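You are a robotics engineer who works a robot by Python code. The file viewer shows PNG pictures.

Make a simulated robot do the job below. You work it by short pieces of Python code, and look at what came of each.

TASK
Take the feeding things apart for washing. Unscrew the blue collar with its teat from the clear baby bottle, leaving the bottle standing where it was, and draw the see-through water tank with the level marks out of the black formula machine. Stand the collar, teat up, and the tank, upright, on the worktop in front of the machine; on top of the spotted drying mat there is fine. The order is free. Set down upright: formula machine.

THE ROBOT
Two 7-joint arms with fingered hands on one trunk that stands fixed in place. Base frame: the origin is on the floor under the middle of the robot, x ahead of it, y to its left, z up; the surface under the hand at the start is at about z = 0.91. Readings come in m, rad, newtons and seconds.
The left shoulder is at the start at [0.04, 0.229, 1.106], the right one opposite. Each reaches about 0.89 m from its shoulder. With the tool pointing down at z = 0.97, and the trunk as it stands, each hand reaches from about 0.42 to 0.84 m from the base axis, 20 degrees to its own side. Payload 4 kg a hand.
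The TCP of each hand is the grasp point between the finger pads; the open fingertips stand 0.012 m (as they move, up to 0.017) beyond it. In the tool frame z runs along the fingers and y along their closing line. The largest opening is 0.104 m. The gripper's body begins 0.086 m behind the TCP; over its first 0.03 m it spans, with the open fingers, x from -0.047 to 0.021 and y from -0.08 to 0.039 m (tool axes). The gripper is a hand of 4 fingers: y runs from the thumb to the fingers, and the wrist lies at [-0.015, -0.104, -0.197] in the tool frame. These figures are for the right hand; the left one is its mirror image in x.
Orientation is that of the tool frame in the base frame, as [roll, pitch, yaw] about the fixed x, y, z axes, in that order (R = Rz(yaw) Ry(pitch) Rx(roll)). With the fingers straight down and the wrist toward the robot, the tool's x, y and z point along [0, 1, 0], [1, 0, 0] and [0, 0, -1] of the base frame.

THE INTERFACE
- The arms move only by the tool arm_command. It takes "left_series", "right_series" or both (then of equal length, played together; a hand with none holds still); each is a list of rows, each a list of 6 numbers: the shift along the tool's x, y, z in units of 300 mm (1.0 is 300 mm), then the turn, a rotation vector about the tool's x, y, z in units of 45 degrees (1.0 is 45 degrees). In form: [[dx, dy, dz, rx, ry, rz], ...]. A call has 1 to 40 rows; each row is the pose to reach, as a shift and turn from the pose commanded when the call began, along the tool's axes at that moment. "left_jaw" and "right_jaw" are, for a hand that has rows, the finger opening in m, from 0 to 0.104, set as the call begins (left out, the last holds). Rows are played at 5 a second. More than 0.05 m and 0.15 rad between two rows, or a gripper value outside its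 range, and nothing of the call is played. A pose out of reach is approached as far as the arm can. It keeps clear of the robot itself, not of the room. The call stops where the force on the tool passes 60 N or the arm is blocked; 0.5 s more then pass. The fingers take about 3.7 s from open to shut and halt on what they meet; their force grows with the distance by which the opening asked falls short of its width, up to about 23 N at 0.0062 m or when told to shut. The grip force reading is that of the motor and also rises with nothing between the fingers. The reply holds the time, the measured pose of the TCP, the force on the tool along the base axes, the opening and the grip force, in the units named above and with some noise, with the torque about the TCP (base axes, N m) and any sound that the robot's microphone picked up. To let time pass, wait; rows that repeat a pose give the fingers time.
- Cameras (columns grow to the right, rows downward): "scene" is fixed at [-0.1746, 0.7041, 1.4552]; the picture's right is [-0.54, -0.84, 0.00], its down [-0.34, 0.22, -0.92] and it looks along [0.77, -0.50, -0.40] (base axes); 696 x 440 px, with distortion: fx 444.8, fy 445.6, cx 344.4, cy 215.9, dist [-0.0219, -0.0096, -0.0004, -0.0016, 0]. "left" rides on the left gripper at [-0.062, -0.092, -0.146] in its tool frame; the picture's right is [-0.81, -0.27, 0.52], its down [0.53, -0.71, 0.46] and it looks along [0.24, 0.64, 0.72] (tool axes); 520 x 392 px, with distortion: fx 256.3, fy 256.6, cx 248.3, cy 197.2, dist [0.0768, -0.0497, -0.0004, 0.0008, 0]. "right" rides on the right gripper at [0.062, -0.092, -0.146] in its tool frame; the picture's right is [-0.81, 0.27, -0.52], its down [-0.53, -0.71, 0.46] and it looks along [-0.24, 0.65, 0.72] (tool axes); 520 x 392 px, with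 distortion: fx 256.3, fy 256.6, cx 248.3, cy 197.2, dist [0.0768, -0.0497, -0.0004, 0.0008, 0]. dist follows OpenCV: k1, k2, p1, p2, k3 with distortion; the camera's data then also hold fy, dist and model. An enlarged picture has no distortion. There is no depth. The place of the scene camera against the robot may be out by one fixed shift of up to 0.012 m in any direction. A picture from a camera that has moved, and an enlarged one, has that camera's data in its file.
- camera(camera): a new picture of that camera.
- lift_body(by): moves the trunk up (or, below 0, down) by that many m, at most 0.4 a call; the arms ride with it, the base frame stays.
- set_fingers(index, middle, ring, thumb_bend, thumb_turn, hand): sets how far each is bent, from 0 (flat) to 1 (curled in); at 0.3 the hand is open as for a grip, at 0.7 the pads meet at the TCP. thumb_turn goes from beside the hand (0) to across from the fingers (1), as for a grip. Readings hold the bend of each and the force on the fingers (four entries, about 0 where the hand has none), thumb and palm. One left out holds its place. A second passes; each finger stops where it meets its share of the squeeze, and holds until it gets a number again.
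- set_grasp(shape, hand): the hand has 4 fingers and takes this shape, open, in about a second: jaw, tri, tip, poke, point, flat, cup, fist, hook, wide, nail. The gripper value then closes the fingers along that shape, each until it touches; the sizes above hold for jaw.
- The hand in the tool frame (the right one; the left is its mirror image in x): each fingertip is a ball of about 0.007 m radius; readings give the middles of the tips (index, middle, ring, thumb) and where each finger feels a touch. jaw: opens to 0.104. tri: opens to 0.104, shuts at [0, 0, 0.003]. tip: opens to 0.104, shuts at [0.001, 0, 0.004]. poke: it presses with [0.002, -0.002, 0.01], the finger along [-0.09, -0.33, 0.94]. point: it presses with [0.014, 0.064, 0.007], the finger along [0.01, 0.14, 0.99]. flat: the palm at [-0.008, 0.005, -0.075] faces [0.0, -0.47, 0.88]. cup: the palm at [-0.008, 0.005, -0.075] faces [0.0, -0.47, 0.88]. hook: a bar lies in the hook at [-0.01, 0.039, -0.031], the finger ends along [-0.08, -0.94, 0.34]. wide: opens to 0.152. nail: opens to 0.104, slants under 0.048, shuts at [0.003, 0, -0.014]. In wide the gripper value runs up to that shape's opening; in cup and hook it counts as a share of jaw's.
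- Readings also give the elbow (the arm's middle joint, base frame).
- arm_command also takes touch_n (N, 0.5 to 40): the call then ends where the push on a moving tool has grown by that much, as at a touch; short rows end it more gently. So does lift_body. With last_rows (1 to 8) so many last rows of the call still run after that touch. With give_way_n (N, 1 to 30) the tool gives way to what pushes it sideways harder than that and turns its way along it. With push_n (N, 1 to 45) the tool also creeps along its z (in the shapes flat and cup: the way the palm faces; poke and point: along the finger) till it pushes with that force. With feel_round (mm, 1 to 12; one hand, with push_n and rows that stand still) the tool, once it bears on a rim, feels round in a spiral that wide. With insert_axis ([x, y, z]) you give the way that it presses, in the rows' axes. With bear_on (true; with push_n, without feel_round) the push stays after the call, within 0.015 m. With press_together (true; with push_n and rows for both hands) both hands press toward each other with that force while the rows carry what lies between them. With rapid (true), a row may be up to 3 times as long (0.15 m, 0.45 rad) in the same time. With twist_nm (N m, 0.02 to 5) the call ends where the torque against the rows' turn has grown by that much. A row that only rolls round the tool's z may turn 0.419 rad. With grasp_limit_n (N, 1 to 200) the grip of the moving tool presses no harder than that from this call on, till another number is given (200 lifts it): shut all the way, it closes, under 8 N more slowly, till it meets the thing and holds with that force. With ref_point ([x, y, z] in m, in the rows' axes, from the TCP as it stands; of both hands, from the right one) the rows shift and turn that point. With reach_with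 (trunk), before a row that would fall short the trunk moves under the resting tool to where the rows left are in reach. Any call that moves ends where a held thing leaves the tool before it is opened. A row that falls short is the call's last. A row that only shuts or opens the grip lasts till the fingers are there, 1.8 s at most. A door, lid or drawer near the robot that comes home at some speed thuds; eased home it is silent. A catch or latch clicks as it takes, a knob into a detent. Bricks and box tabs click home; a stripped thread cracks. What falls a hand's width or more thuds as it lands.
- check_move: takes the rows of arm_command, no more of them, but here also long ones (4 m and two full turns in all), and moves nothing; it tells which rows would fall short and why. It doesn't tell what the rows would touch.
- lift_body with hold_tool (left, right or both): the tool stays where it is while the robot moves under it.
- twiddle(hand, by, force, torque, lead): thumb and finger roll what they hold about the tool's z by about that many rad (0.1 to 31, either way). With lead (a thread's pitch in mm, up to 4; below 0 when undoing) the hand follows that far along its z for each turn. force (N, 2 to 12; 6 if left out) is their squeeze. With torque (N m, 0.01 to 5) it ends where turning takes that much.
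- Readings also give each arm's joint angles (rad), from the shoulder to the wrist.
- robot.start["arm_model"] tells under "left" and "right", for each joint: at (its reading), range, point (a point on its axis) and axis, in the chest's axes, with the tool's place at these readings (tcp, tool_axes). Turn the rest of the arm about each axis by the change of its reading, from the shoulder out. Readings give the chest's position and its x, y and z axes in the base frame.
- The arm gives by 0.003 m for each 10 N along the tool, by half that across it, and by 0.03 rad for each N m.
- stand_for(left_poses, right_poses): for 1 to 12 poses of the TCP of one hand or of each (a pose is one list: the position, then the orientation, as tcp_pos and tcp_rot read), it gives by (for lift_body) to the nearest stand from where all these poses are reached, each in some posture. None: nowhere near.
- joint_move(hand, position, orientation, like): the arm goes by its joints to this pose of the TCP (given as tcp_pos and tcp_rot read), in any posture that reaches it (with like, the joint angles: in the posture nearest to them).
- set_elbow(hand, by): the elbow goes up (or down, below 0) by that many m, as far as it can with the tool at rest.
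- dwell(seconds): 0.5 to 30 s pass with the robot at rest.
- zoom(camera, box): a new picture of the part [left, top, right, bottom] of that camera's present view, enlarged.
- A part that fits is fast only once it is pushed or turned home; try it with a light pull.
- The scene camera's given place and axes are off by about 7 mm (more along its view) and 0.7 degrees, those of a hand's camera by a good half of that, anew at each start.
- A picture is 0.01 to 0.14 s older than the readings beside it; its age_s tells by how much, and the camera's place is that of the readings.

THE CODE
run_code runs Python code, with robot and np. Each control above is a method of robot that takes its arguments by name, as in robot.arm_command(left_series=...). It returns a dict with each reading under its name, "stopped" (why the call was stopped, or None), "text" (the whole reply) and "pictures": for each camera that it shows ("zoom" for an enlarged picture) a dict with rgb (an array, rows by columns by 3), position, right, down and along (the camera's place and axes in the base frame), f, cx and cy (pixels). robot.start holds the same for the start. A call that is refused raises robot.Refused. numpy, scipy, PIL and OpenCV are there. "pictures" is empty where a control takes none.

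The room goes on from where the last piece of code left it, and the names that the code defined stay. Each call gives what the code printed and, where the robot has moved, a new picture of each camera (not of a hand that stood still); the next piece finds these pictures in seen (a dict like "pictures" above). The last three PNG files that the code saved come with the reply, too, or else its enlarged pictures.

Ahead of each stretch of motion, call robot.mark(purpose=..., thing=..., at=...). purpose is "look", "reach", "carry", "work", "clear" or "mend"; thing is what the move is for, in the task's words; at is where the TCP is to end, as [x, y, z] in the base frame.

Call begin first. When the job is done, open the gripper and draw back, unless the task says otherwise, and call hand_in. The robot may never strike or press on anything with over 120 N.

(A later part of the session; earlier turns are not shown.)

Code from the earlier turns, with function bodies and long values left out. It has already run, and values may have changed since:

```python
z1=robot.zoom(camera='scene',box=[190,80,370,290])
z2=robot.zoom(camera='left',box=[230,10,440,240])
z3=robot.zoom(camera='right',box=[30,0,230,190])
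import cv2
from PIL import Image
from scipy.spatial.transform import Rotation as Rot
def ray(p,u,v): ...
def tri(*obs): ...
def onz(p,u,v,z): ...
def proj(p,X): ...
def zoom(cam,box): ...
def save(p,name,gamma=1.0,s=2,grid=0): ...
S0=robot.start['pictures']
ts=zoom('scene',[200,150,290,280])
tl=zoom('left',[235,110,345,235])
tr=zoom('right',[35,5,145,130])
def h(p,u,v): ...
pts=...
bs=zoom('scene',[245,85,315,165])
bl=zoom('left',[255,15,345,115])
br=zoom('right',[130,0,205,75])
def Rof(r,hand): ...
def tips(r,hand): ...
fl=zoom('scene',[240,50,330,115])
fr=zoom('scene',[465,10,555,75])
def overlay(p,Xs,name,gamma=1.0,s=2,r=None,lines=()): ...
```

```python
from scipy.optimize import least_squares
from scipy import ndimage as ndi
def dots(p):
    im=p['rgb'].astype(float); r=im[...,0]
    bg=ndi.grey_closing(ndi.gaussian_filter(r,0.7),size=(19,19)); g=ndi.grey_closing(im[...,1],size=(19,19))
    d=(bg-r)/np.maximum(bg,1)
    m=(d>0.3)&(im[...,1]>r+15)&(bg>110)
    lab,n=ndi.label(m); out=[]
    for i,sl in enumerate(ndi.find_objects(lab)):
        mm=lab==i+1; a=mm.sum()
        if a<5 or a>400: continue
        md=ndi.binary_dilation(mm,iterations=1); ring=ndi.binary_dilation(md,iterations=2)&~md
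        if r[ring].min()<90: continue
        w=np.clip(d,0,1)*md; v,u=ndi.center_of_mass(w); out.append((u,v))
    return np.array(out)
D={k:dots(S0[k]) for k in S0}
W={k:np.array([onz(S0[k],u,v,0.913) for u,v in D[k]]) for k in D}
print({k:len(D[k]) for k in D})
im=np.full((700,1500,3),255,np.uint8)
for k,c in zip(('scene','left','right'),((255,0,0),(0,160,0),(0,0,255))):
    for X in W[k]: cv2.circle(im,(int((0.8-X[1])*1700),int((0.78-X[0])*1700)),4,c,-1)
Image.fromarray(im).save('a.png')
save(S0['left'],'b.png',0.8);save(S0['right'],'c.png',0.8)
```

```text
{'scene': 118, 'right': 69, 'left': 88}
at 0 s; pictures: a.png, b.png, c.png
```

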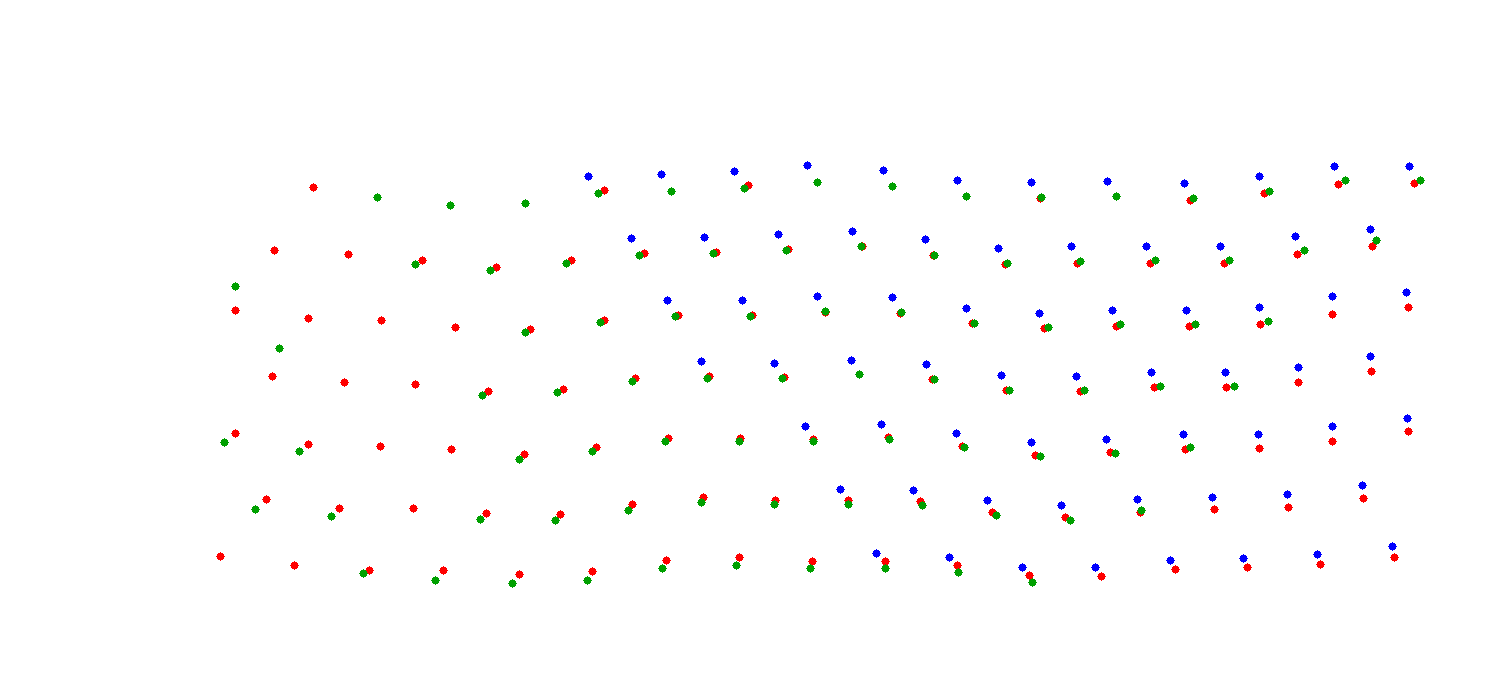

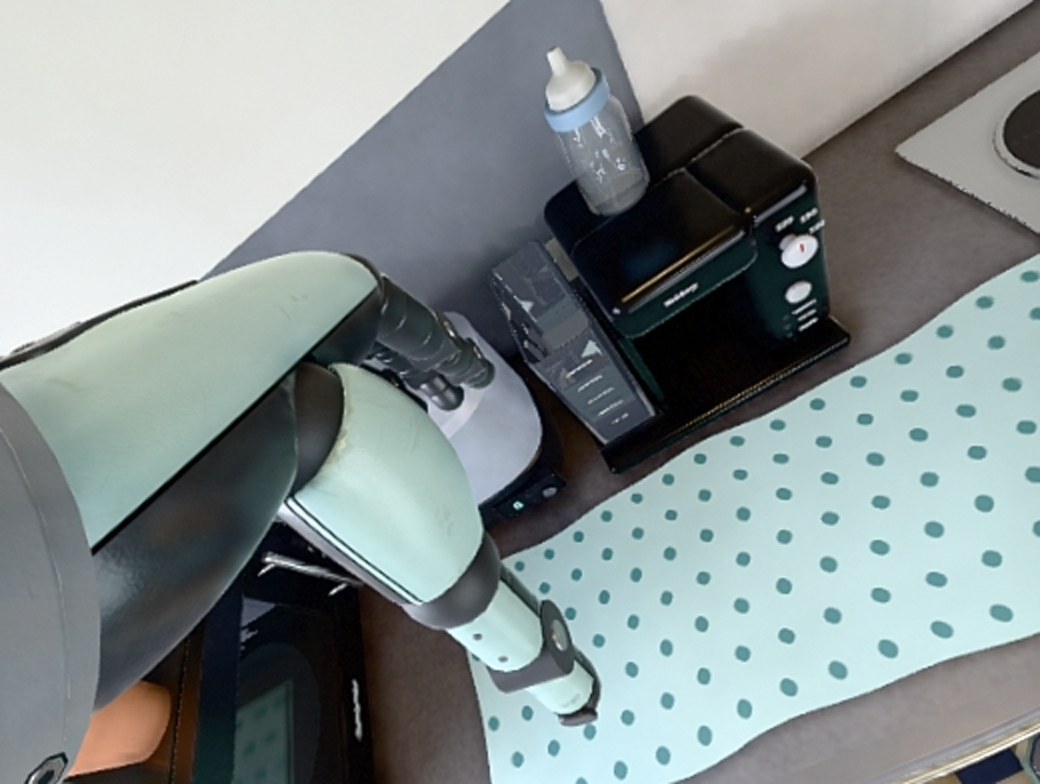

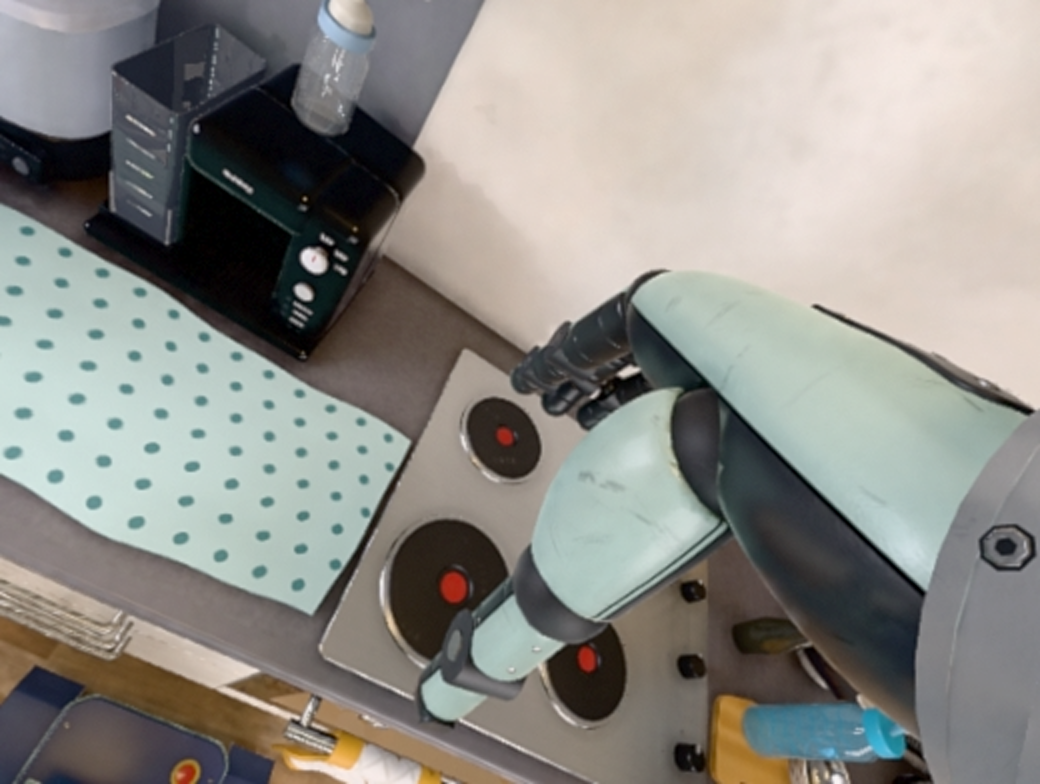

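```python
def corr(p,c):
    M=np.stack([p['right'],p['down'],p['along']],1); U,_,Vt=np.linalg.svd(M); M=U@Vt
    M2=M@Rot.from_rotvec(c[3:]).as_matrix(); q=dict(p)
    q['position']=np.array(p['position'])+M@c[:3]; q['right'],q['down'],q['along']=M2.T
    return q
CI={'scene':0,'left':1,'right':2}
tracks=[] # (list of (cam,p,u,v,sig), kind)
for i,X in enumerate(W['scene']):
    ob=[('scene',S0['scene'],*D['scene'][i],0.3)]
    for k in('left','right'):
        d=np.linalg.norm(W[k]-X,axis=1);j=d.argmin()
        if d[j]<(0.011 if k=='left' else 0.015): ob.append((k,S0[k],*D[k][j],0.3))
    if len(ob)>1: tracks.append((ob,'mat'))
for k,(a,b,c) in pts.items():
    if k[0]=='m': tracks.append(([('scene',*h(ts,*a),0.7),('left',*h(tl,*b),0.7),('right',*h(tr,*c),0.7)],k))
tracks.append(([('scene',*h(bs,664,282),1.5),('left',*h(bl,424,268),1.5),('right',*h(br,587,130),2)],'collar'))
known=[]
for X,uv in zip(tips(robot.start,'left'),[(596,535),(466,551),(341,530),(980,654)]): known.append(('scene',*h(fl,*uv),X,4))
for X,uv in zip(tips(robot.start,'right'),[(293,614),(373,616),(450,586),(1020,655)]): known.append(('scene',*h(fr,*uv),X,4))
def nrm(p,u,v):
    o,d=ray(p,u,v); M=np.stack([p['right'],p['down'],p['along']],1); d=np.linalg.solve(M,d); return d/d[2]
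def BA(tracks,known):
    T=[([(k,p,nrm(p,u,v),s/p['f']) for k,p,u,v,s in ob],kind) for ob,kind in tracks]
    def f(x,out=False):
        C=x[:18].reshape(3,6); cache={}
        def g(k,p):
            if id(p) not in cache:
                q=corr(p,C[CI[k]]); cache[id(p)]=(q['position'],np.stack([q['right'],q['down'],q['along']],1))
            return cache[id(p)]
        res=list((C/np.array([[.008]*3+[.009]*3,[.003]*3+[.005]*3,[.003]*3+[.005]*3])).ravel())+[(x[18]-0.913)/0.004]
        P={}
        for ob,kind in T:
            A=np.zeros((3,3));b=np.zeros(3)
            for k,p,n,s in ob:
                o,M=g(k,p);d=M@n;d/=np.linalg.norm(d);Q=(np.eye(3)-np.outer(d,d))/s**2/(1.1 if k=='scene' else .55)**2;A+=Q;b+=Q@o
            X=np.linalg.solve(A,b);P[kind]=X.round(4)
            for k,p,n,s in ob:
                o,M=g(k,p);c=M.T@(X-o);res+=list((c[:2]/c[2]-n[:2])/s)
            if kind=='mat': res.append((X[2]-x[18])/0.002)
        for k,p,u,v,X,s in known:
            o,M=g(k,p);c=M.T@(X-o);res+=list((c[:2]/c[2]-nrm(p,u,v)[:2])/(s/p['f']))
        return (np.array(res),P) if out else np.array(res)
    r=least_squares(f,np.r_[np.zeros(18),0.913],loss='soft_l1',f_scale=2,x_scale=0.005)
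    res,P=f(r.x,True); print('rms',np.sqrt((res**2).mean()),'matz',r.x[18]); print(r.x[:18].reshape(3,6).round(4))
    return r.x[:18].reshape(3,6),P
C,P=BA(tracks,known); print(P)
cs=lambda p:corr(p,C[0]); cl=lambda p:corr(p,C[1]); cr=lambda p:corr(p,C[2])
for k,(a,b,c) in pts.items(): print(k,tri(h(cs(ts),*a),h(cl(tl),*b),h(cr(tr),*c)))
# cabinet edge
def plane(p,a,b):
    o,d1=ray(*h(p,*a));_,d2=ray(*h(p,*b));n=np.cross(d1,d2);return n/np.linalg.norm(n),o
n1,o1=plane(cs(S0['scene']),(0,127),(500,105)); n2,o2=plane(cl(S0['left']),(203,276),(510,0))
for y in(0.2,0.5,0.8):
    print(np.linalg.solve(np.array([n1,n2,[0,1,0]]),[n1@o1,n2@o2,y]))
```

```text
rms 0.41542733165496354 matz 0.9141708913401589
[[-0.0023 -0.0034 -0.014   0.0003 -0.0065 -0.0021]
 [-0.0036 -0.0003  0.0041  0.0023 -0.0068  0.0022]
 [-0.0012 -0.0017  0.0009 -0.0009 -0.0039 -0.0025]]
{'mat': array([0.4491, 0.5938, 0.9122]), 'm1L': array([0.7447, 0.3914, 1.0914]), 'm1R': array([0.745 , 0.3606, 1.091 ]), 'm5L': array([0.7441, 0.3914, 0.971 ]), 'm5R': array([0.7447, 0.3608, 0.9704]), 'm4L': array([0.7441, 0.3914, 1.0012]), 'm4R': array([0.7444, 0.3608, 1.0009]), 'collar': array([0.8551, 0.2487, 1.2622])}
m1L (array([0.7447, 0.3914, 1.0914]), [0.0001, 0.0001, 0.0001])
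m1R (array([0.745 , 0.3606, 1.091 ]), [0.0001, 0.0003, 0.0002])
m5L (array([0.7441, 0.3914, 0.971 ]), [0.0001, 0.0004, 0.0003])
m5R (array([0.7447, 0.3608, 0.9704]), [0.0001, 0.0007, 0.0006])
m4L (array([0.7441, 0.3914, 1.0012]), [0.0002, 0.0003, 0.0003])
m4R (array([0.7444, 0.3608, 1.0009]), [0.0001, 0.0005, 0.0005])
rimFL (array([0.7391, 0.4201, 0.9415]), [0.0003, 0.0011, 0.0008])
rimFR (array([0.7384, 0.3313, 0.9419]), [0.0002, 0.0005, 0.0004])
topFL (array([0.7478, 0.4091, 1.1316]), [0.0015, 0.0016, 0.0004])
topFR (array([0.7491, 0.3412, 1.1311]), [0.0007, 0.0016, 0.0012])
topBL (array([0.9071, 0.4113, 1.1326]), [0.0004, 0.0003, 0.0004])
topBR (array([0.9106, 0.3425, 1.1304]), [0.0013, 0.0007, 0.0006])
[0.68467565 0.2        1.41115463]
[0.68318232 0.5        1.41162921]
[0.681689   0.8        1.41210378]
at 0 s; pictures: none, as the robot has not moved
```

```python
Ts,Tl,Tr=cs(ts),cl(tl),cr(tr); Bs,Bl,Br=cs(bs),cl(bl),cr(br)
def onp(p,u,v,ax,val):
    o,d=ray(p,u,v);return (o+d*(val-o[ax])/d[ax]).round(4)
print('rib top front',tri(h(Ts,881,283),h(Tl,653,371),h(Tr,543,455)))
print('head corner glint',tri(h(Ts,906,162),h(Tl,636,284),h(Tr,574,376)))
print('Haldrey H',tri(h(Ts,1025,195),h(Tl,789,263),h(Tr,660,510)))
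for uv in[(495,125),(540,195),(600,290),(640,345),(440,52),(412,5)]: print('head left edge',onp(*h(Tl,*uv),2,1.135))
for uv in[(405,75),(470,172),(550,295)]: print('tank right edge',onp(*h(Tl,*uv),2,1.131))
for uv in[(233,190),(300,330),(352,437)]: print('tank left edge',onp(*h(Tl,*uv),2,1.131))
for uv in[(270,128),(350,73)]: print('tank back edge',onp(*h(Tl,*uv),2,1.131))
for uv in[(420,430),(520,362)]: print('tank front edge',onp(*h(Tl,*uv),2,1.131))
print('teat top',onp(*h(Bl,328,70),0,0.855))
def circ(c,r,z): return [np.array([c[0]+r*np.cos(t),c[1]+r*np.sin(t),z]) for t in np.linspace(0,2*np.pi,40)]
bc=np.array([0.8551,0.2487])
Ls=[circ(bc,0.0275,1.2535),circ(bc,0.0275,1.2705),circ(bc,0.031,1.24),circ(bc,0.031,1.158),circ(bc,0.027,1.151)]
overlay(Bs,[],'a.png',0.8,lines=Ls);overlay(Bl,[],'b.png',0.8,lines=Ls)
# backsplash edge
n1,o1=plane(Bl,(557,0),(697,360)); n2,o2=plane(cr(S0['right']),(485,0),(415,143))
print('splash edge',np.linalg.solve(np.array([n1,n2,[0,0,1]]),[n1@o1,n2@o2,1.2]))
print('steriliser knob',onp(*h(cs(S0['scene']),267,358),0,0.85), 'ster right edge',onp(*h(Tl,400,640),2,1.09),onp(*h(Tl,300,455),2,1.09),onp(*h(Tl,470,720),2,0.95))
def pose(p,R): return list(p)+list(Rot.from_matrix(R).as_euler('xyz'))
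def Rside(yaw,hand='left'):
    z=np.array([np.cos(yaw),np.sin(yaw),0]);x=np.array([0,0,-1. if hand=='left' else 1.]);return np.stack([x,np.cross(z,x),z],1)
def Rdown(yaw):
    y=np.array([np.cos(yaw),np.sin(yaw),0]);z=np.array([0,0,-1.]);return np.stack([np.cross(y,z),y,z],1)
rad=np.radians
print(robot.stand_for(left_poses=[pose([*bc,1.213],Rside(rad(-28)))]))
print(robot.stand_for(right_poses=[pose([*bc,1.213],Rside(rad(58),'right'))]))
g=zoom('left',[255,105,320,185]); save(g,'c.png',0.45)
```

```text
rib top front (array([0.7413, 0.3247, 1.097 ]), [0.0006, 0.0005, 0.0006])
head corner glint (array([0.7361, 0.3147, 1.1407]), [0.0005, 0.0004, 0.0003])
Haldrey H (array([0.7247, 0.2756, 1.1243]), [0.0002, 0.0005, 0.0005])
head left edge [0.8379 0.3225 1.135 ]
head left edge [0.7972 0.3231 1.135 ]
head left edge [0.748  0.3241 1.135 ]
head left edge [0.7211 0.3234 1.135 ]
head left edge [0.8878 0.3241 1.135 ]
head left edge [0.9205 0.3231 1.135 ]
tank right edge [0.8943 0.3389 1.131 ]
tank right edge [0.8303 0.3379 1.131 ]
tank right edge [0.7617 0.3374 1.131 ]
tank left edge [0.8999 0.4151 1.131 ]
tank left edge [0.8144 0.4142 1.131 ]
tank left edge [0.7587 0.4135 1.131 ]
tank back edge [0.9173 0.3918 1.131 ]
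tank back edge [0.9151 0.3555 1.131 ]
tank front edge [0.7448 0.3928 1.131 ]
tank front edge [0.7453 0.3557 1.131 ]
teat top [0.855  0.2483 1.3078]
splash edge [0.99658335 0.16456439 1.2       ]
steriliser knob [0.85   0.6044 1.1491] ster right edge [0.7105 0.4369 1.09  ] [0.8046 0.4433 1.09  ] [0.7606 0.4606 0.95  ]
solution.py:74: UserWarning: Gimbal lock detected. Setting third angle to zero since it is not possible to uniquely determine all angles.
{'stopped': None, 'text': 'by: 0.1', 'by': 0.1, 'pictures': {}}
{'stopped': None, 'text': 'by: None', 'by': None, 'pictures': {}}
at 0 s; pictures: scene, a.png, b.png, c.png
```

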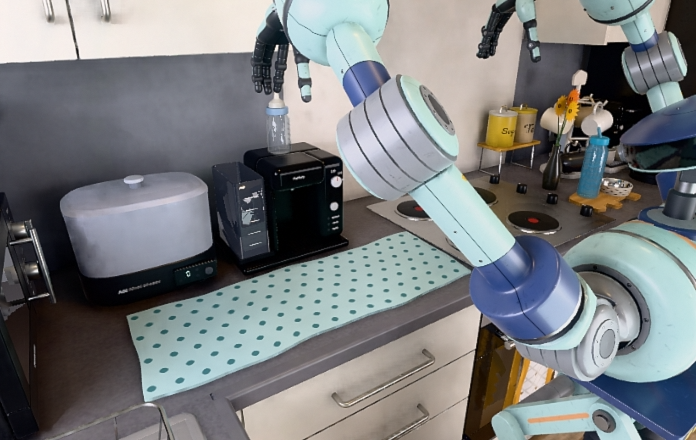

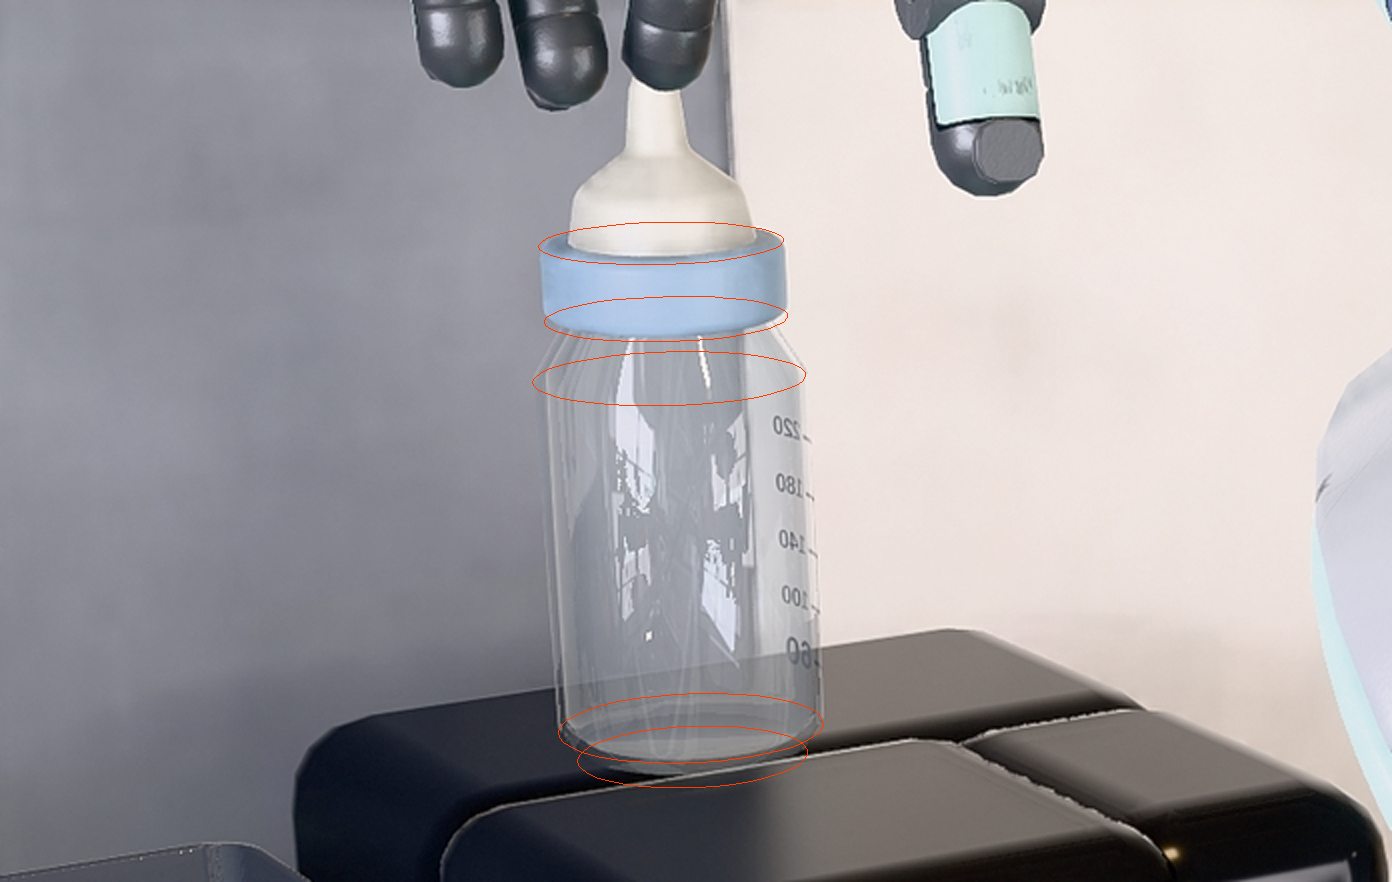

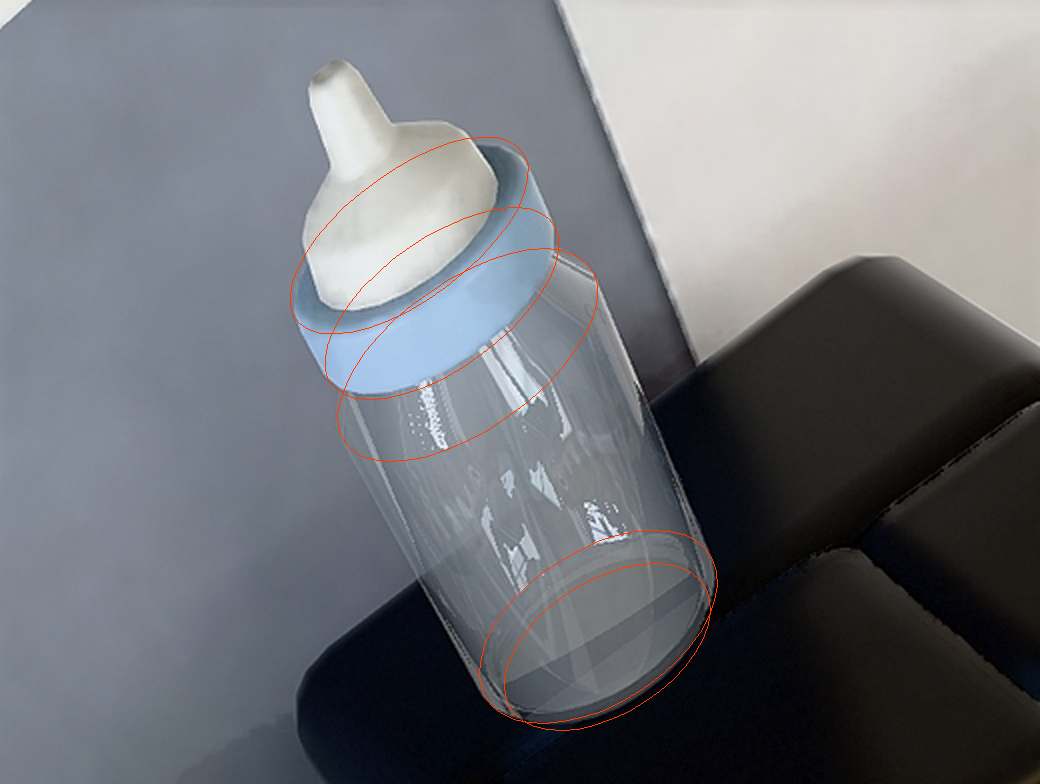

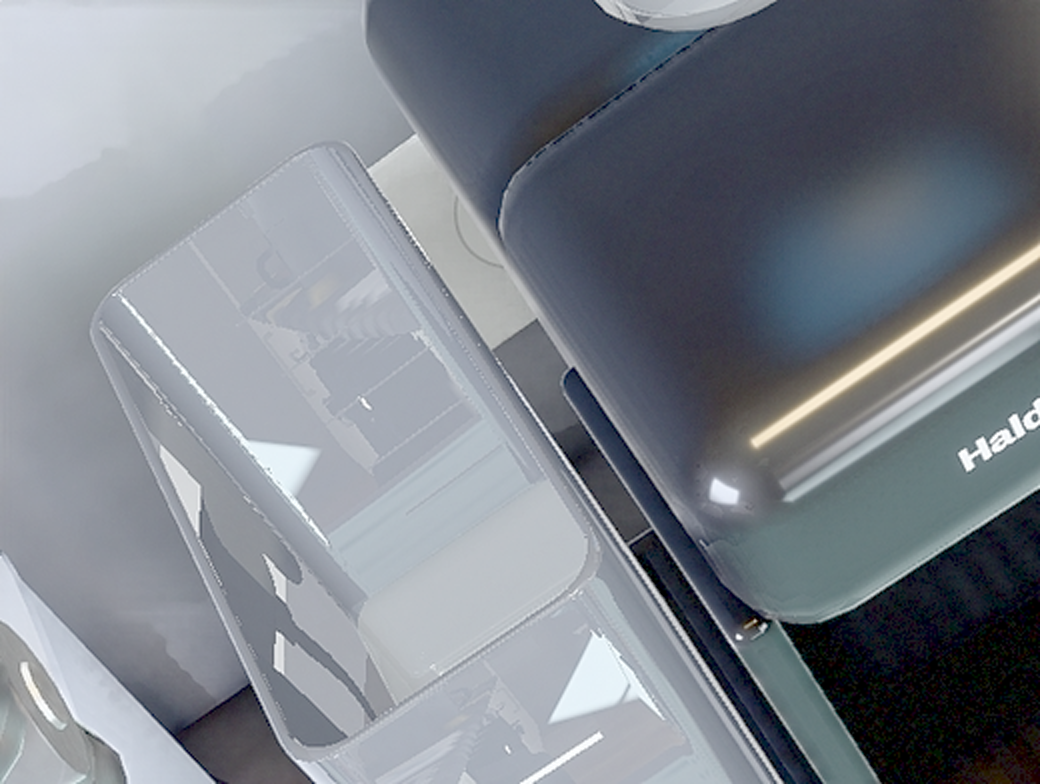

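```python
import warnings; warnings.filterwarnings('ignore')
AM=robot.start['arm_model']
CH=np.array([0.024,0.001,1.1056]); RC=Rot.from_rotvec([0,0.02,0]).as_matrix()
def rv(a,t):
    K=np.array([[0,-a[2],a[1]],[a[2],0,-a[0]],[-a[1],a[0],0]]);return np.eye(3)+np.sin(t)*K+(1-np.cos(t))*K@K
MD={k:{a:np.array(b,float) for a,b in AM[k].items()} for k in AM}
for k in MD: MD[k]['axis']/=np.linalg.norm(MD[k]['axis'],axis=1)[:,None]
def fk(hand,q,lift=0):
    m=MD[hand];R=RC.copy();t=CH+[0,0,lift];ps=[];ax=[]
    for i in range(7):
        ps.append(R@m['point'][i]+t);ax.append(R@m['axis'][i])
        Ri=rv(m['axis'][i],q[i]-m['at'][i]);t=t+R@(m['point'][i]-Ri@m['point'][i]);R=R@Ri
    return R@m['tcp']+t,R@m['tool_axes'].T,np.array(ps),np.array(ax)
def ik(hand,p,R,q0,lift=0,it=60,cen=0.02):
    m=MD[hand];q=np.array(q0,float);lo,hi=m['range'].T;mid=(lo+hi)/2;hw=(hi-lo)/2
    for i in range(it):
        P_,R_,ps,ax=fk(hand,q,lift)
        e=np.r_[p-P_,0.3*Rot.from_matrix(R@R_.T).as_rotvec()]
        J=np.r_[np.cross(ax,P_-ps).T,0.3*ax.T]
        Jp=J.T@np.linalg.inv(J@J.T+1e-4*np.eye(6))
        dq=Jp@e
        if i<it-8: dq+=(np.eye(7)-Jp@J)@(-cen*((q-mid)/hw)**5*5)
        q=np.clip(q+dq*min(1,0.3/np.abs(dq).max()),lo+.02,hi-.02)
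    return q,np.linalg.norm(e),ps
def interp(p0,R0,p1,R1,n):
    w=Rot.from_matrix(R1@R0.T).as_rotvec()
    return [(np.array(p0)+(np.array(p1)-p0)*s,Rot.from_rotvec(w*s).as_matrix()@R0) for s in np.linspace(0,1,n+1)[1:]]
def follow(hand,path,q,lift,every=5,it=20):
    for i,(p,R) in enumerate(path):
        q,e,ps=ik(hand,p,R,q,lift,it)
        if every and(i%every==every-1 or i==len(path)-1): print(i,np.round(p,3),'q',q.round(2),'e %.4f'%e,'elb',ps[3].round(2),'wr',ps[5].round(2))
    return q
st=robot.start
pL0,RL0=np.array(st['left_tcp_pos']),Rof(st,'left');pR0,RR0=np.array(st['right_tcp_pos']),Rof(st,'right')
print(fk('left',st['left_joint angles'])[0],fk('left',st['left_joint angles'])[2][3],fk('right',st['right_joint angles'])[0],fk('right',st['right_joint angles'])[2][3])
Rg=Rside(rad(-25));pg=np.array([*bc,1.213])+0.008*Rg[:,2];pre=pg-0.13*Rg[:,2]
for lift in(0,0.1,0.19):
    print('lift',lift)
    q=follow('left',interp(pL0,RL0,pre,Rg,15)+interp(pre,Rg,pg,Rg,5),st['left_joint angles'],lift)
    q=follow('left',interp(pg,Rg,pre,Rg,5)+interp(pre,Rg,[0.53,0.05,1.05],Rside(rad(-80)),15),q,lift)
```

```text
[0.48756962 0.38579581 1.362393  ] [0.13830071 0.44509049 1.36146987] [ 0.37622701 -0.00589392  1.41286155] [ 0.23105171 -0.25456706  1.39881198]
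lift 0
4 [0.579 0.357 1.311] q [-0.42  2.16  0.98  1.46  1.84 -1.1   0.91] e 0.0000 elb [0.15 0.5  1.29] wr [0.41 0.41 1.45]
9 [0.662 0.329 1.262] q [-0.52  2.13  0.81  1.72  1.14 -0.62  2.06] e 0.0000 elb [0.17 0.51 1.27] wr [0.45 0.37 1.32]
14 [0.745 0.3   1.213] q [-1.13  2.23  1.36  1.7   0.24 -0.98  2.98] e 0.0692 elb [0.26 0.48 1.2 ] wr [0.51 0.29 1.24]
19 [0.862 0.245 1.213] q [-1.13  2.55  1.36  1.16  0.27 -0.81  2.98] e 0.1452 elb [0.33 0.4  1.23] wr [0.6  0.26 1.29]
4 [0.745 0.3   1.213] q [-1.13  2.23  1.36  1.7   0.24 -0.98  2.98] e 0.0692 elb [0.26 0.48 1.2 ] wr [0.51 0.29 1.24]
9 [0.673 0.217 1.159] q [-1.13  2.1   1.35  2.01  0.09 -0.86  2.98] e 0.1244 elb [0.23 0.51 1.18] wr [0.44 0.27 1.21]
14 [0.602 0.133 1.104] q [-1.13  2.06  1.32  2.22 -0.14 -0.75  2.98] e 0.2017 elb [0.22 0.52 1.18] wr [0.39 0.25 1.18]
19 [0.53 0.05 1.05] q [-1.13  2.11  1.28  2.35 -0.43 -0.68  2.98] e 0.2921 elb [0.24 0.51 1.18] wr [0.36 0.22 1.16]
lift 0.1
4 [0.579 0.357 1.311] q [-0.36  2.04  0.76  1.73  1.7  -0.9   1.05] e 0.0000 elb [0.13 0.53 1.36] wr [0.41 0.41 1.45]
9 [0.662 0.329 1.262] q [-0.68  2.03  0.8   1.87  0.73 -0.61  2.36] e 0.0000 elb [0.17 0.53 1.33] wr [0.45 0.37 1.32]
14 [0.745 0.3   1.213] q [-1.13  2.19  1.29  1.8   0.01 -1.08  2.98] e 0.1859 elb [0.26 0.49 1.29] wr [0.49 0.28 1.31]
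19 [0.862 0.245 1.213] q [-1.13  2.51  1.37  1.36  0.03 -0.98  2.98] e 0.2767 elb [0.32 0.41 1.32] wr [0.57 0.22 1.37]
4 [0.745 0.3   1.213] q [-1.13  2.19  1.29  1.8   0.01 -1.08  2.98] e 0.1859 elb [0.26 0.49 1.29] wr [0.49 0.28 1.31]
9 [0.673 0.217 1.159] q [-1.13  2.1   1.22  2.07 -0.2  -1.    2.98] e 0.2349 elb [0.23 0.51 1.28] wr [0.43 0.27 1.26]
14 [0.602 0.133 1.104] q [-1.13  2.1   1.13  2.23 -0.47 -0.94  2.98] e 0.2995 elb [0.23 0.51 1.28] wr [0.39 0.24 1.22]
19 [0.53 0.05 1.05] q [-1.13  2.19  1.03  2.3  -0.75 -0.88  2.98] e 0.3715 elb [0.26 0.49 1.28] wr [0.38 0.21 1.19]
lift 0.19
4 [0.579 0.357 1.311] q [-0.36  1.96  0.57  1.9   1.49 -0.73  1.2 ] e 0.0000 elb [0.13 0.54 1.42] wr [0.41 0.41 1.45]
9 [0.662 0.329 1.262] q [-0.9   1.98  0.83  1.93  0.36 -0.61  2.63] e 0.0000 elb [0.19 0.54 1.38] wr [0.45 0.37 1.32]
14 [0.745 0.3   1.213] q [-1.13  2.2   1.2   1.84 -0.15 -1.22  2.98] e 0.2755 elb [0.26 0.49 1.38] wr [0.49 0.27 1.36]
19 [0.862 0.245 1.213] q [-1.13  2.49  1.31  1.47 -0.11 -1.14  2.98] e 0.3693 elb [0.32 0.42 1.41] wr [0.56 0.22 1.43]
4 [0.745 0.3   1.213] q [-1.13  2.2   1.2   1.84 -0.15 -1.22  2.98] e 0.2755 elb [0.26 0.49 1.38] wr [0.49 0.27 1.36]
9 [0.673 0.217 1.159] q [-1.13  2.15  1.08  2.07 -0.39 -1.18  2.98] e 0.3192 elb [0.25 0.5  1.37] wr [0.44 0.26 1.31]
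14 [0.602 0.133 1.104] q [-1.13  2.19  0.96  2.19 -0.66 -1.14  2.98] e 0.3760 elb [0.26 0.5  1.37] wr [0.4  0.24 1.27]
19 [0.53 0.05 1.05] q [-1.13  2.32  0.84  2.21 -0.91 -1.1   2.98] e 0.4381 elb [0.29 0.47 1.38] wr [0.39 0.21 1.23]
at 0 s; pictures: none, as the robot has not moved
```

```python
rng=np.random.default_rng(0)
def sols(hand,p,R,lift,n=40):
    lo,hi=MD[hand]['range'].T;out=[]
    for i in range(n):
        q,e,ps=ik(hand,np.array(p),R,rng.uniform(lo,hi),lift,80,0.01)
        if e<1e-3 and all(np.abs(q-o[0]).max()>0.5 for o in out): out.append((q,ps))
    for q,ps in sorted(out,key=lambda o:o[1][3][2]): print('  q',q.round(2),'margin %.2f'%np.minimum(q-lo,hi-q).min(),'elb',ps[3].round(2),'wr',ps[5].round(2))
    return out
def Rtank(a): return Rot.from_rotvec([0,-a,0]).as_matrix()@Rdown(0)
for lift in(0.0,0.12):
    print('LIFT',lift)
    print('bottle');sols('left',pg,Rg,lift)
    print('hold');sols('left',[0.53,0.05,1.05],Rside(rad(-75)),lift)
    print('tank');sols('left',[0.746,0.365,1.075],Rtank(rad(12)),lift)
```

```text
LIFT 0.0
bottle
  q [ 1.24 -0.15  0.29  1.08  2.75  0.68 -1.6 ] margin 0.11 elb [0.38 0.19 1.02] wr [0.64 0.23 1.2 ]
  q [ 1.27 -0.22  0.42  1.08 -0.42 -0.65  1.43] margin 0.18 elb [0.38 0.17 1.03] wr [0.64 0.23 1.2 ]
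  q [ 1.28  0.26 -0.48  1.08 -0.13 -0.81  2.2 ] margin 0.66 elb [0.38 0.31 1.03] wr [0.64 0.23 1.2 ]
  q [ 1.46  0.45 -0.98  1.08  0.04 -0.82  2.57] margin 0.43 elb [0.37 0.36 1.08] wr [0.64 0.23 1.2 ]
  q [ 1.88  0.5  -1.88  1.08 -2.84  0.75  0.01] margin 0.02 elb [0.35 0.37 1.19] wr [0.64 0.23 1.2 ]
  q [ 2.05  0.42 -2.26  1.08  0.39 -0.68 -2.86] margin 0.14 elb [0.35 0.35 1.24] wr [0.64 0.23 1.2 ]
hold
  q [ 0.31  0.   -0.06  2.26  0.7  -1.1   1.23] margin 0.25 elb [0.18 0.23 0.79] wr [0.38 0.21 1.03]
  q [ 0.32  0.11 -0.12  2.26 -2.45  1.02 -1.81] margin 0.25 elb [0.18 0.26 0.79] wr [0.38 0.21 1.03]
  q [ 0.42  0.49 -0.38  2.26  0.57 -0.77  1.78] margin 0.25 elb [0.2  0.38 0.84] wr [0.38 0.21 1.03]
  q [ 0.49  0.61 -0.48  2.26 -2.64  0.7  -1.19] margin 0.22 elb [0.21 0.42 0.86] wr [0.38 0.21 1.03]
  q [ 0.69  0.82 -0.77  2.26  0.25 -0.59  2.39] margin 0.25 elb [0.22 0.47 0.93] wr [0.38 0.21 1.03]
  q [ 1.66  0.98 -1.92  2.26  2.69  0.67  0.39] margin 0.17 elb [0.27 0.5  1.11] wr [0.38 0.21 1.04]
  q [ 1.85  0.92 -2.14  2.26 -0.54 -0.73 -2.57] margin 0.25 elb [0.27 0.49 1.15] wr [0.38 0.21 1.03]
  q [-0.96  2.45  0.58  2.26  2.47  0.93  0.95] margin 0.12 elb [0.29 0.44 1.24] wr [0.38 0.21 1.03]
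  q [-0.95  2.46  0.56  2.26 -0.67 -0.94 -2.17] margin 0.11 elb [0.29 0.43 1.24] wr [0.38 0.21 1.03]
tank
  q [ 1.37 -0.04  0.59  1.13 -0.3  -1.55 -0.51] margin 0.37 elb [0.39 0.23 1.06] wr [0.6  0.38 1.25]
  q [ 1.49  0.71 -0.9   1.13  0.97 -1.26  0.27] margin 0.75 elb [0.33 0.44 1.1 ] wr [0.6  0.38 1.25]
  q [ 1.59  0.76 -1.12  1.13 -2.04  1.18 -2.81] margin 0.19 elb [0.32 0.45 1.12] wr [0.6  0.38 1.25]
  q [ 1.85  0.79 -1.62  1.13  1.37 -0.98  0.4 ] margin 0.95 elb [0.3  0.45 1.18] wr [0.6  0.38 1.25]
  q [ 1.99  0.78 -1.87  1.13 -1.62  0.88 -2.72] margin 0.28 elb [0.3  0.45 1.2 ] wr [0.6  0.38 1.25]
  q [ 1.95 -0.27  1.8   1.13 -1.26 -1.07 -1.  ] margin 0.13 elb [0.37 0.17 1.22] wr [0.6  0.38 1.25]
  q [-0.96  2.45  0.85  1.13  1.81 -0.7   0.39] margin 0.12 elb [0.29 0.43 1.25] wr [0.6  0.38 1.25]
  q [-0.92  2.48  0.75  1.13 -1.24  0.65 -2.77] margin 0.09 elb [0.29 0.43 1.26] wr [0.6  0.38 1.25]
  q [ 2.1  -0.21  2.11  1.13  1.64  0.89  2.1 ] margin 0.19 elb [0.35 0.18 1.26] wr [0.6  0.38 1.25]
  q [ 2.27  0.62 -2.51  1.13 -1.12  0.6  -2.81] margin 0.06 elb [0.29 0.42 1.27] wr [0.6  0.38 1.25]
LIFT 0.12
bottle
  q [ 1.06 -0.26  0.49  1.12 -0.34 -0.47  1.32] margin 0.14 elb [0.36 0.15 1.08] wr [0.64 0.23 1.2 ]
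  q [ 1.08  0.31 -0.55  1.12  2.84  0.69 -0.7 ] margin 0.02 elb [0.35 0.32 1.09] wr [0.64 0.23 1.2 ]
  q [ 1.09  0.32 -0.58  1.12 -0.3  -0.7   2.47] margin 0.53 elb [0.35 0.32 1.09] wr [0.64 0.23 1.2 ]
  q [ 1.79  0.48 -2.09  1.12  0.07 -0.79 -2.74] margin 0.27 elb [0.36 0.37 1.28] wr [0.64 0.23 1.2 ]
hold
  q [ 0.07  0.04 -0.08  2.11  0.89 -0.79  0.9 ] margin 0.41 elb [0.1  0.24 0.88] wr [0.38 0.21 1.03]
  q [ 0.08  0.14 -0.15  2.11 -2.27  0.7  -2.13] margin 0.41 elb [0.1  0.27 0.89] wr [0.38 0.21 1.03]
  q [ 0.36  0.71 -0.7   2.11  0.05 -0.34  2.29] margin 0.41 elb [0.17 0.44 0.98] wr [0.38 0.21 1.03]
  q [ 0.95  0.94 -1.44  2.11  2.38  0.53  0.28] margin 0.41 elb [0.24 0.49 1.09] wr [0.38 0.21 1.04]
  q [ 1.48  0.87 -2.09  2.11 -0.9  -0.81 -2.47] margin 0.41 elb [0.29 0.48 1.19] wr [0.38 0.21 1.03]
tank
  q [ 1.02  0.48 -0.25  1.23  0.52 -1.32  0.06] margin 0.69 elb [0.33 0.38 1.09] wr [0.6  0.38 1.25]
  q [ 1.23 -0.19  0.87  1.23 -0.41 -1.36 -0.72] margin 0.22 elb [0.38 0.19 1.13] wr [0.6  0.38 1.25]
  q [ 1.3   0.79 -1.01  1.23  0.96 -1.04  0.39] margin 0.97 elb [0.3  0.46 1.17] wr [0.6  0.38 1.25]
  q [ 1.34  0.8  -1.08  1.23 -2.15  1.01 -2.73] margin 0.27 elb [0.3  0.46 1.18] wr [0.6  0.38 1.25]
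  q [ 1.71  0.85 -1.75  1.23 -1.88  0.76 -2.58] margin 0.42 elb [0.3  0.47 1.25] wr [0.6  0.38 1.25]
  q [ 1.74  0.84 -1.78  1.23  1.28 -0.74  0.57] margin 0.78 elb [0.3  0.47 1.26] wr [0.6  0.38 1.25]
  q [ 1.72 -0.31  1.76  1.23  2.16  1.02  1.98] margin 0.09 elb [0.38 0.15 1.27] wr [0.6  0.38 1.25]
  q [-1.07  2.45  0.69  1.23  1.64 -0.44  0.63] margin 0.08 elb [0.3  0.44 1.34] wr [0.6  0.38 1.25]
  q [-1.04  2.47  0.62  1.23 -1.44  0.4  -2.52] margin 0.09 elb [0.31 0.43 1.34] wr [0.6  0.38 1.25]
at 0 s; pictures: none, as the robot has not moved
```

```python
def rows_from(p0,R0,path):
    return [list(np.r_[R0.T@(np.array(p)-p0)/0.3,Rot.from_matrix(R0.T@R).as_rotvec()/(np.pi/4)]) for p,R in path]
print(robot.check_move(left_series=rows_from(pL0,RL0,interp(pL0,RL0,pre,Rg,20)))['text'])
qL0=np.array(st['left_joint angles'])
for lift,tp,yaw in((0,[0.56,0.33,1.22],-20),(0,[0.62,0.35,1.22],-20),(0.1,[0.58,0.36,1.25],-15),(0.1,[0.66,0.33,1.24],-20)):
    q1,e,ps=ik('left',np.array(tp),Rside(rad(yaw)),[0.5,0.3,-0.3,2,0,-1,1.9],lift)
    print(lift,tp,q1.round(2),e)
    a=fk('left',qL0,lift)[0];d=(tp-a)/np.linalg.norm(tp-a)
    for s in np.linspace(0,1,7):
        P_,R_,ps,_=fk('left',qL0+(q1-qL0)*s,lift); t=np.clip((P_-a)@d,0,np.linalg.norm(tp-a))
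        print('   ',P_.round(2),'dev %.2f'%np.linalg.norm(P_-a-t*d),'elb',ps[3].round(2),'wr',ps[5].round(2))
```

```text
left hand would fall short: row 20 (row 20: joint 1, 7 at its end (1 is at the shoulder); short by 0.011 m and 0.07 rad; another posture of the arm reaches the last pose; with reach_with the robot looks for a place from which the rows are in reach)
left fingertips at the last pose, as now bent (base frame): [[0.769, 0.35, 1.219], [0.77, 0.351, 1.202], [0.767, 0.353, 1.185], [0.719, 0.245, 1.213]]
0 [0.56, 0.33, 1.22] [ 0.78  0.35  0.08  2.34  0.   -1.58  1.76] 3.23082308892643e-16
    [0.49 0.39 1.36] dev 0.00 elb [0.14 0.45 1.36] wr [0.38 0.4  1.56]
    [0.45 0.54 1.29] dev 0.17 elb [0.09 0.52 1.28] wr [0.33 0.52 1.48]
    [0.44 0.61 1.19] dev 0.28 elb [0.07 0.57 1.17] wr [0.32 0.58 1.37]
    [0.47 0.61 1.1 ] dev 0.32 elb [0.09 0.57 1.06] wr [0.33 0.57 1.27]
    [0.53 0.55 1.07] dev 0.26 elb [0.15 0.53 0.96] wr [0.35 0.51 1.2 ]
    [0.58 0.44 1.11] dev 0.15 elb [0.22 0.45 0.91] wr [0.37 0.4  1.18]
    [0.56 0.33 1.22] dev 0.00 elb [0.3  0.35 0.9 ] wr [0.34 0.3  1.2 ]
0 [0.62, 0.35, 1.22] [ 0.81  0.35  0.07  2.13  0.01 -1.4   1.76] 4.025145177487152e-16
    [0.49 0.39 1.36] dev 0.00 elb [0.14 0.45 1.36] wr [0.38 0.4  1.56]
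    [0.46 0.54 1.3 ] dev 0.17 elb [0.09 0.52 1.28] wr [0.33 0.53 1.49]
    [0.45 0.63 1.2 ] dev 0.29 elb [0.07 0.57 1.18] wr [0.31 0.6  1.38]
    [0.48 0.64 1.11] dev 0.34 elb [0.09 0.57 1.06] wr [0.33 0.61 1.27]
    [0.55 0.59 1.07] dev 0.29 elb [0.15 0.53 0.97] wr [0.37 0.55 1.19]
    [0.61 0.48 1.11] dev 0.17 elb [0.23 0.45 0.91] wr [0.4  0.44 1.17]
    [0.62 0.35 1.22] dev 0.00 elb [0.3  0.35 0.9 ] wr [0.4  0.32 1.2 ]
0.1 [0.58, 0.36, 1.25] [ 0.56  0.28  0.13  2.31 -0.12 -1.35  1.77] 2.573942387848149e-16
    [0.49 0.39 1.46] dev 0.00 elb [0.14 0.45 1.46] wr [0.38 0.4  1.66]
    [0.47 0.54 1.38] dev 0.17 elb [0.09 0.53 1.38] wr [0.35 0.53 1.57]
    [0.46 0.62 1.27] dev 0.27 elb [0.07 0.57 1.27] wr [0.33 0.59 1.45]
    [0.49 0.63 1.17] dev 0.29 elb [0.09 0.57 1.15] wr [0.34 0.58 1.33]
    [0.54 0.57 1.13] dev 0.24 elb [0.13 0.52 1.04] wr [0.36 0.52 1.25]
    [0.59 0.46 1.15] dev 0.14 elb [0.19 0.44 0.97] wr [0.38 0.42 1.22]
    [0.58 0.36 1.25] dev 0.00 elb [0.25 0.33 0.94] wr [0.36 0.31 1.23]
0.1 [0.66, 0.33, 1.24] [ 0.64  0.25  0.04  2.05 -0.12 -1.16  1.8 ] 3.6496926238256955e-16
    [0.49 0.39 1.46] dev 0.00 elb [0.14 0.45 1.46] wr [0.38 0.4  1.66]
    [0.47 0.56 1.39] dev 0.19 elb [0.09 0.53 1.38] wr [0.34 0.54 1.57]
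    [0.47 0.65 1.28] dev 0.32 elb [0.07 0.57 1.26] wr [0.33 0.62 1.45]
    [0.5  0.67 1.16] dev 0.36 elb [0.09 0.57 1.14] wr [0.35 0.62 1.32]
    [0.58 0.6  1.1 ] dev 0.31 elb [0.14 0.52 1.04] wr [0.39 0.55 1.23]
    [0.64 0.47 1.13] dev 0.18 elb [0.21 0.43 0.97] wr [0.43 0.43 1.19]
    [0.66 0.33 1.24] dev 0.00 elb [0.27 0.32 0.96] wr [0.44 0.3  1.22]
at 0 s; pictures: scene
```

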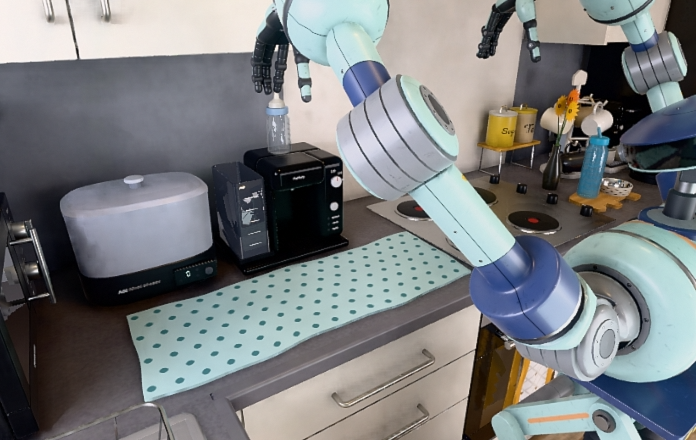

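```python
qR0=np.array(st['right_joint angles'])
def yawrange(p,lift,show=False):
    q0=follow('right',interp(pR0+[0,0,lift],RR0,p,Rdown(0),10),qR0,lift,0,14);out=[]
    for sg in(-1,1):
        q=q0.copy();last=0
        for a in range(15,300,15):
            q2,e,ps=ik('right',np.array(p),Rdown(rad(sg*a)),q,lift,18)
            if e>1e-3:break
            q=q2;last=sg*a
            if show and a%30==0: print('    ',last,q.round(2),'elb',ps[3].round(2),'wr',ps[5].round(2))
        out.append(last)
    return out
for lift in(0.05,0.12,0.19):
    for p in([0.52,0.05,1.08],[0.5,-0.02,1.08],[0.46,0.02,1.08],[0.55,0.12,1.08]):
        print(lift,p,yawrange(p,lift))
yawrange([0.5,0.02,1.08],0.15,True)
```

```text
0.05 [0.52, 0.05, 1.08] [-90, 150]
0.05 [0.5, -0.02, 1.08] [-105, 165]
0.05 [0.46, 0.02, 1.08] [-105, 165]
0.05 [0.55, 0.12, 1.08] [-60, 135]
0.12 [0.52, 0.05, 1.08] [-105, 165]
0.12 [0.5, -0.02, 1.08] [-105, 180]
0.12 [0.46, 0.02, 1.08] [-90, 195]
0.12 [0.55, 0.12, 1.08] [-60, 135]
0.19 [0.52, 0.05, 1.08] [-105, 165]
0.19 [0.5, -0.02, 1.08] [-90, 195]
0.19 [0.46, 0.02, 1.08] [-90, 240]
0.19 [0.55, 0.12, 1.08] [-60, 135]
     -30 [ 1.9   0.14 -1.84  1.81  1.3  -1.65  2.17] elb [ 0.38 -0.25  1.36] wr [0.4  0.06 1.28]
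     -60 [ 1.95 -0.02 -1.92  1.58  1.59 -1.77  2.54] elb [ 0.37 -0.19  1.37] wr [0.43 0.1  1.28]
     -90 [ 1.97 -0.14 -2.04  1.31  1.92 -1.83  2.83] elb [ 0.37 -0.15  1.37] wr [0.49 0.12 1.28]
     30 [ 1.79  0.46 -1.74  1.99  1.12 -1.11  1.16] elb [ 0.36 -0.36  1.32] wr [ 0.42 -0.05  1.28]
     60 [ 1.68  0.54 -1.63  1.88  1.43 -0.92  0.37] elb [ 0.36 -0.38  1.29] wr [ 0.46 -0.08  1.28]
     90 [ 1.54  0.49 -1.46  1.67  1.81 -1.08 -0.44] elb [ 0.37 -0.36  1.25] wr [ 0.51 -0.08  1.28]
     120 [ 1.46  0.34 -1.33  1.41  1.99 -1.42 -1.04] elb [ 0.38 -0.32  1.23] wr [ 0.57 -0.06  1.28]
     150 [ 1.5   0.17 -1.36  1.15  2.07 -1.74 -1.55] elb [ 0.39 -0.26  1.24] wr [ 0.6  -0.02  1.28]
     180 [ 1.6   0.01 -1.53  0.95  2.12 -1.97 -2.07] elb [ 0.39 -0.2   1.26] wr [0.6  0.03 1.28]
at 0 s; pictures: none, as the robot has not moved
```

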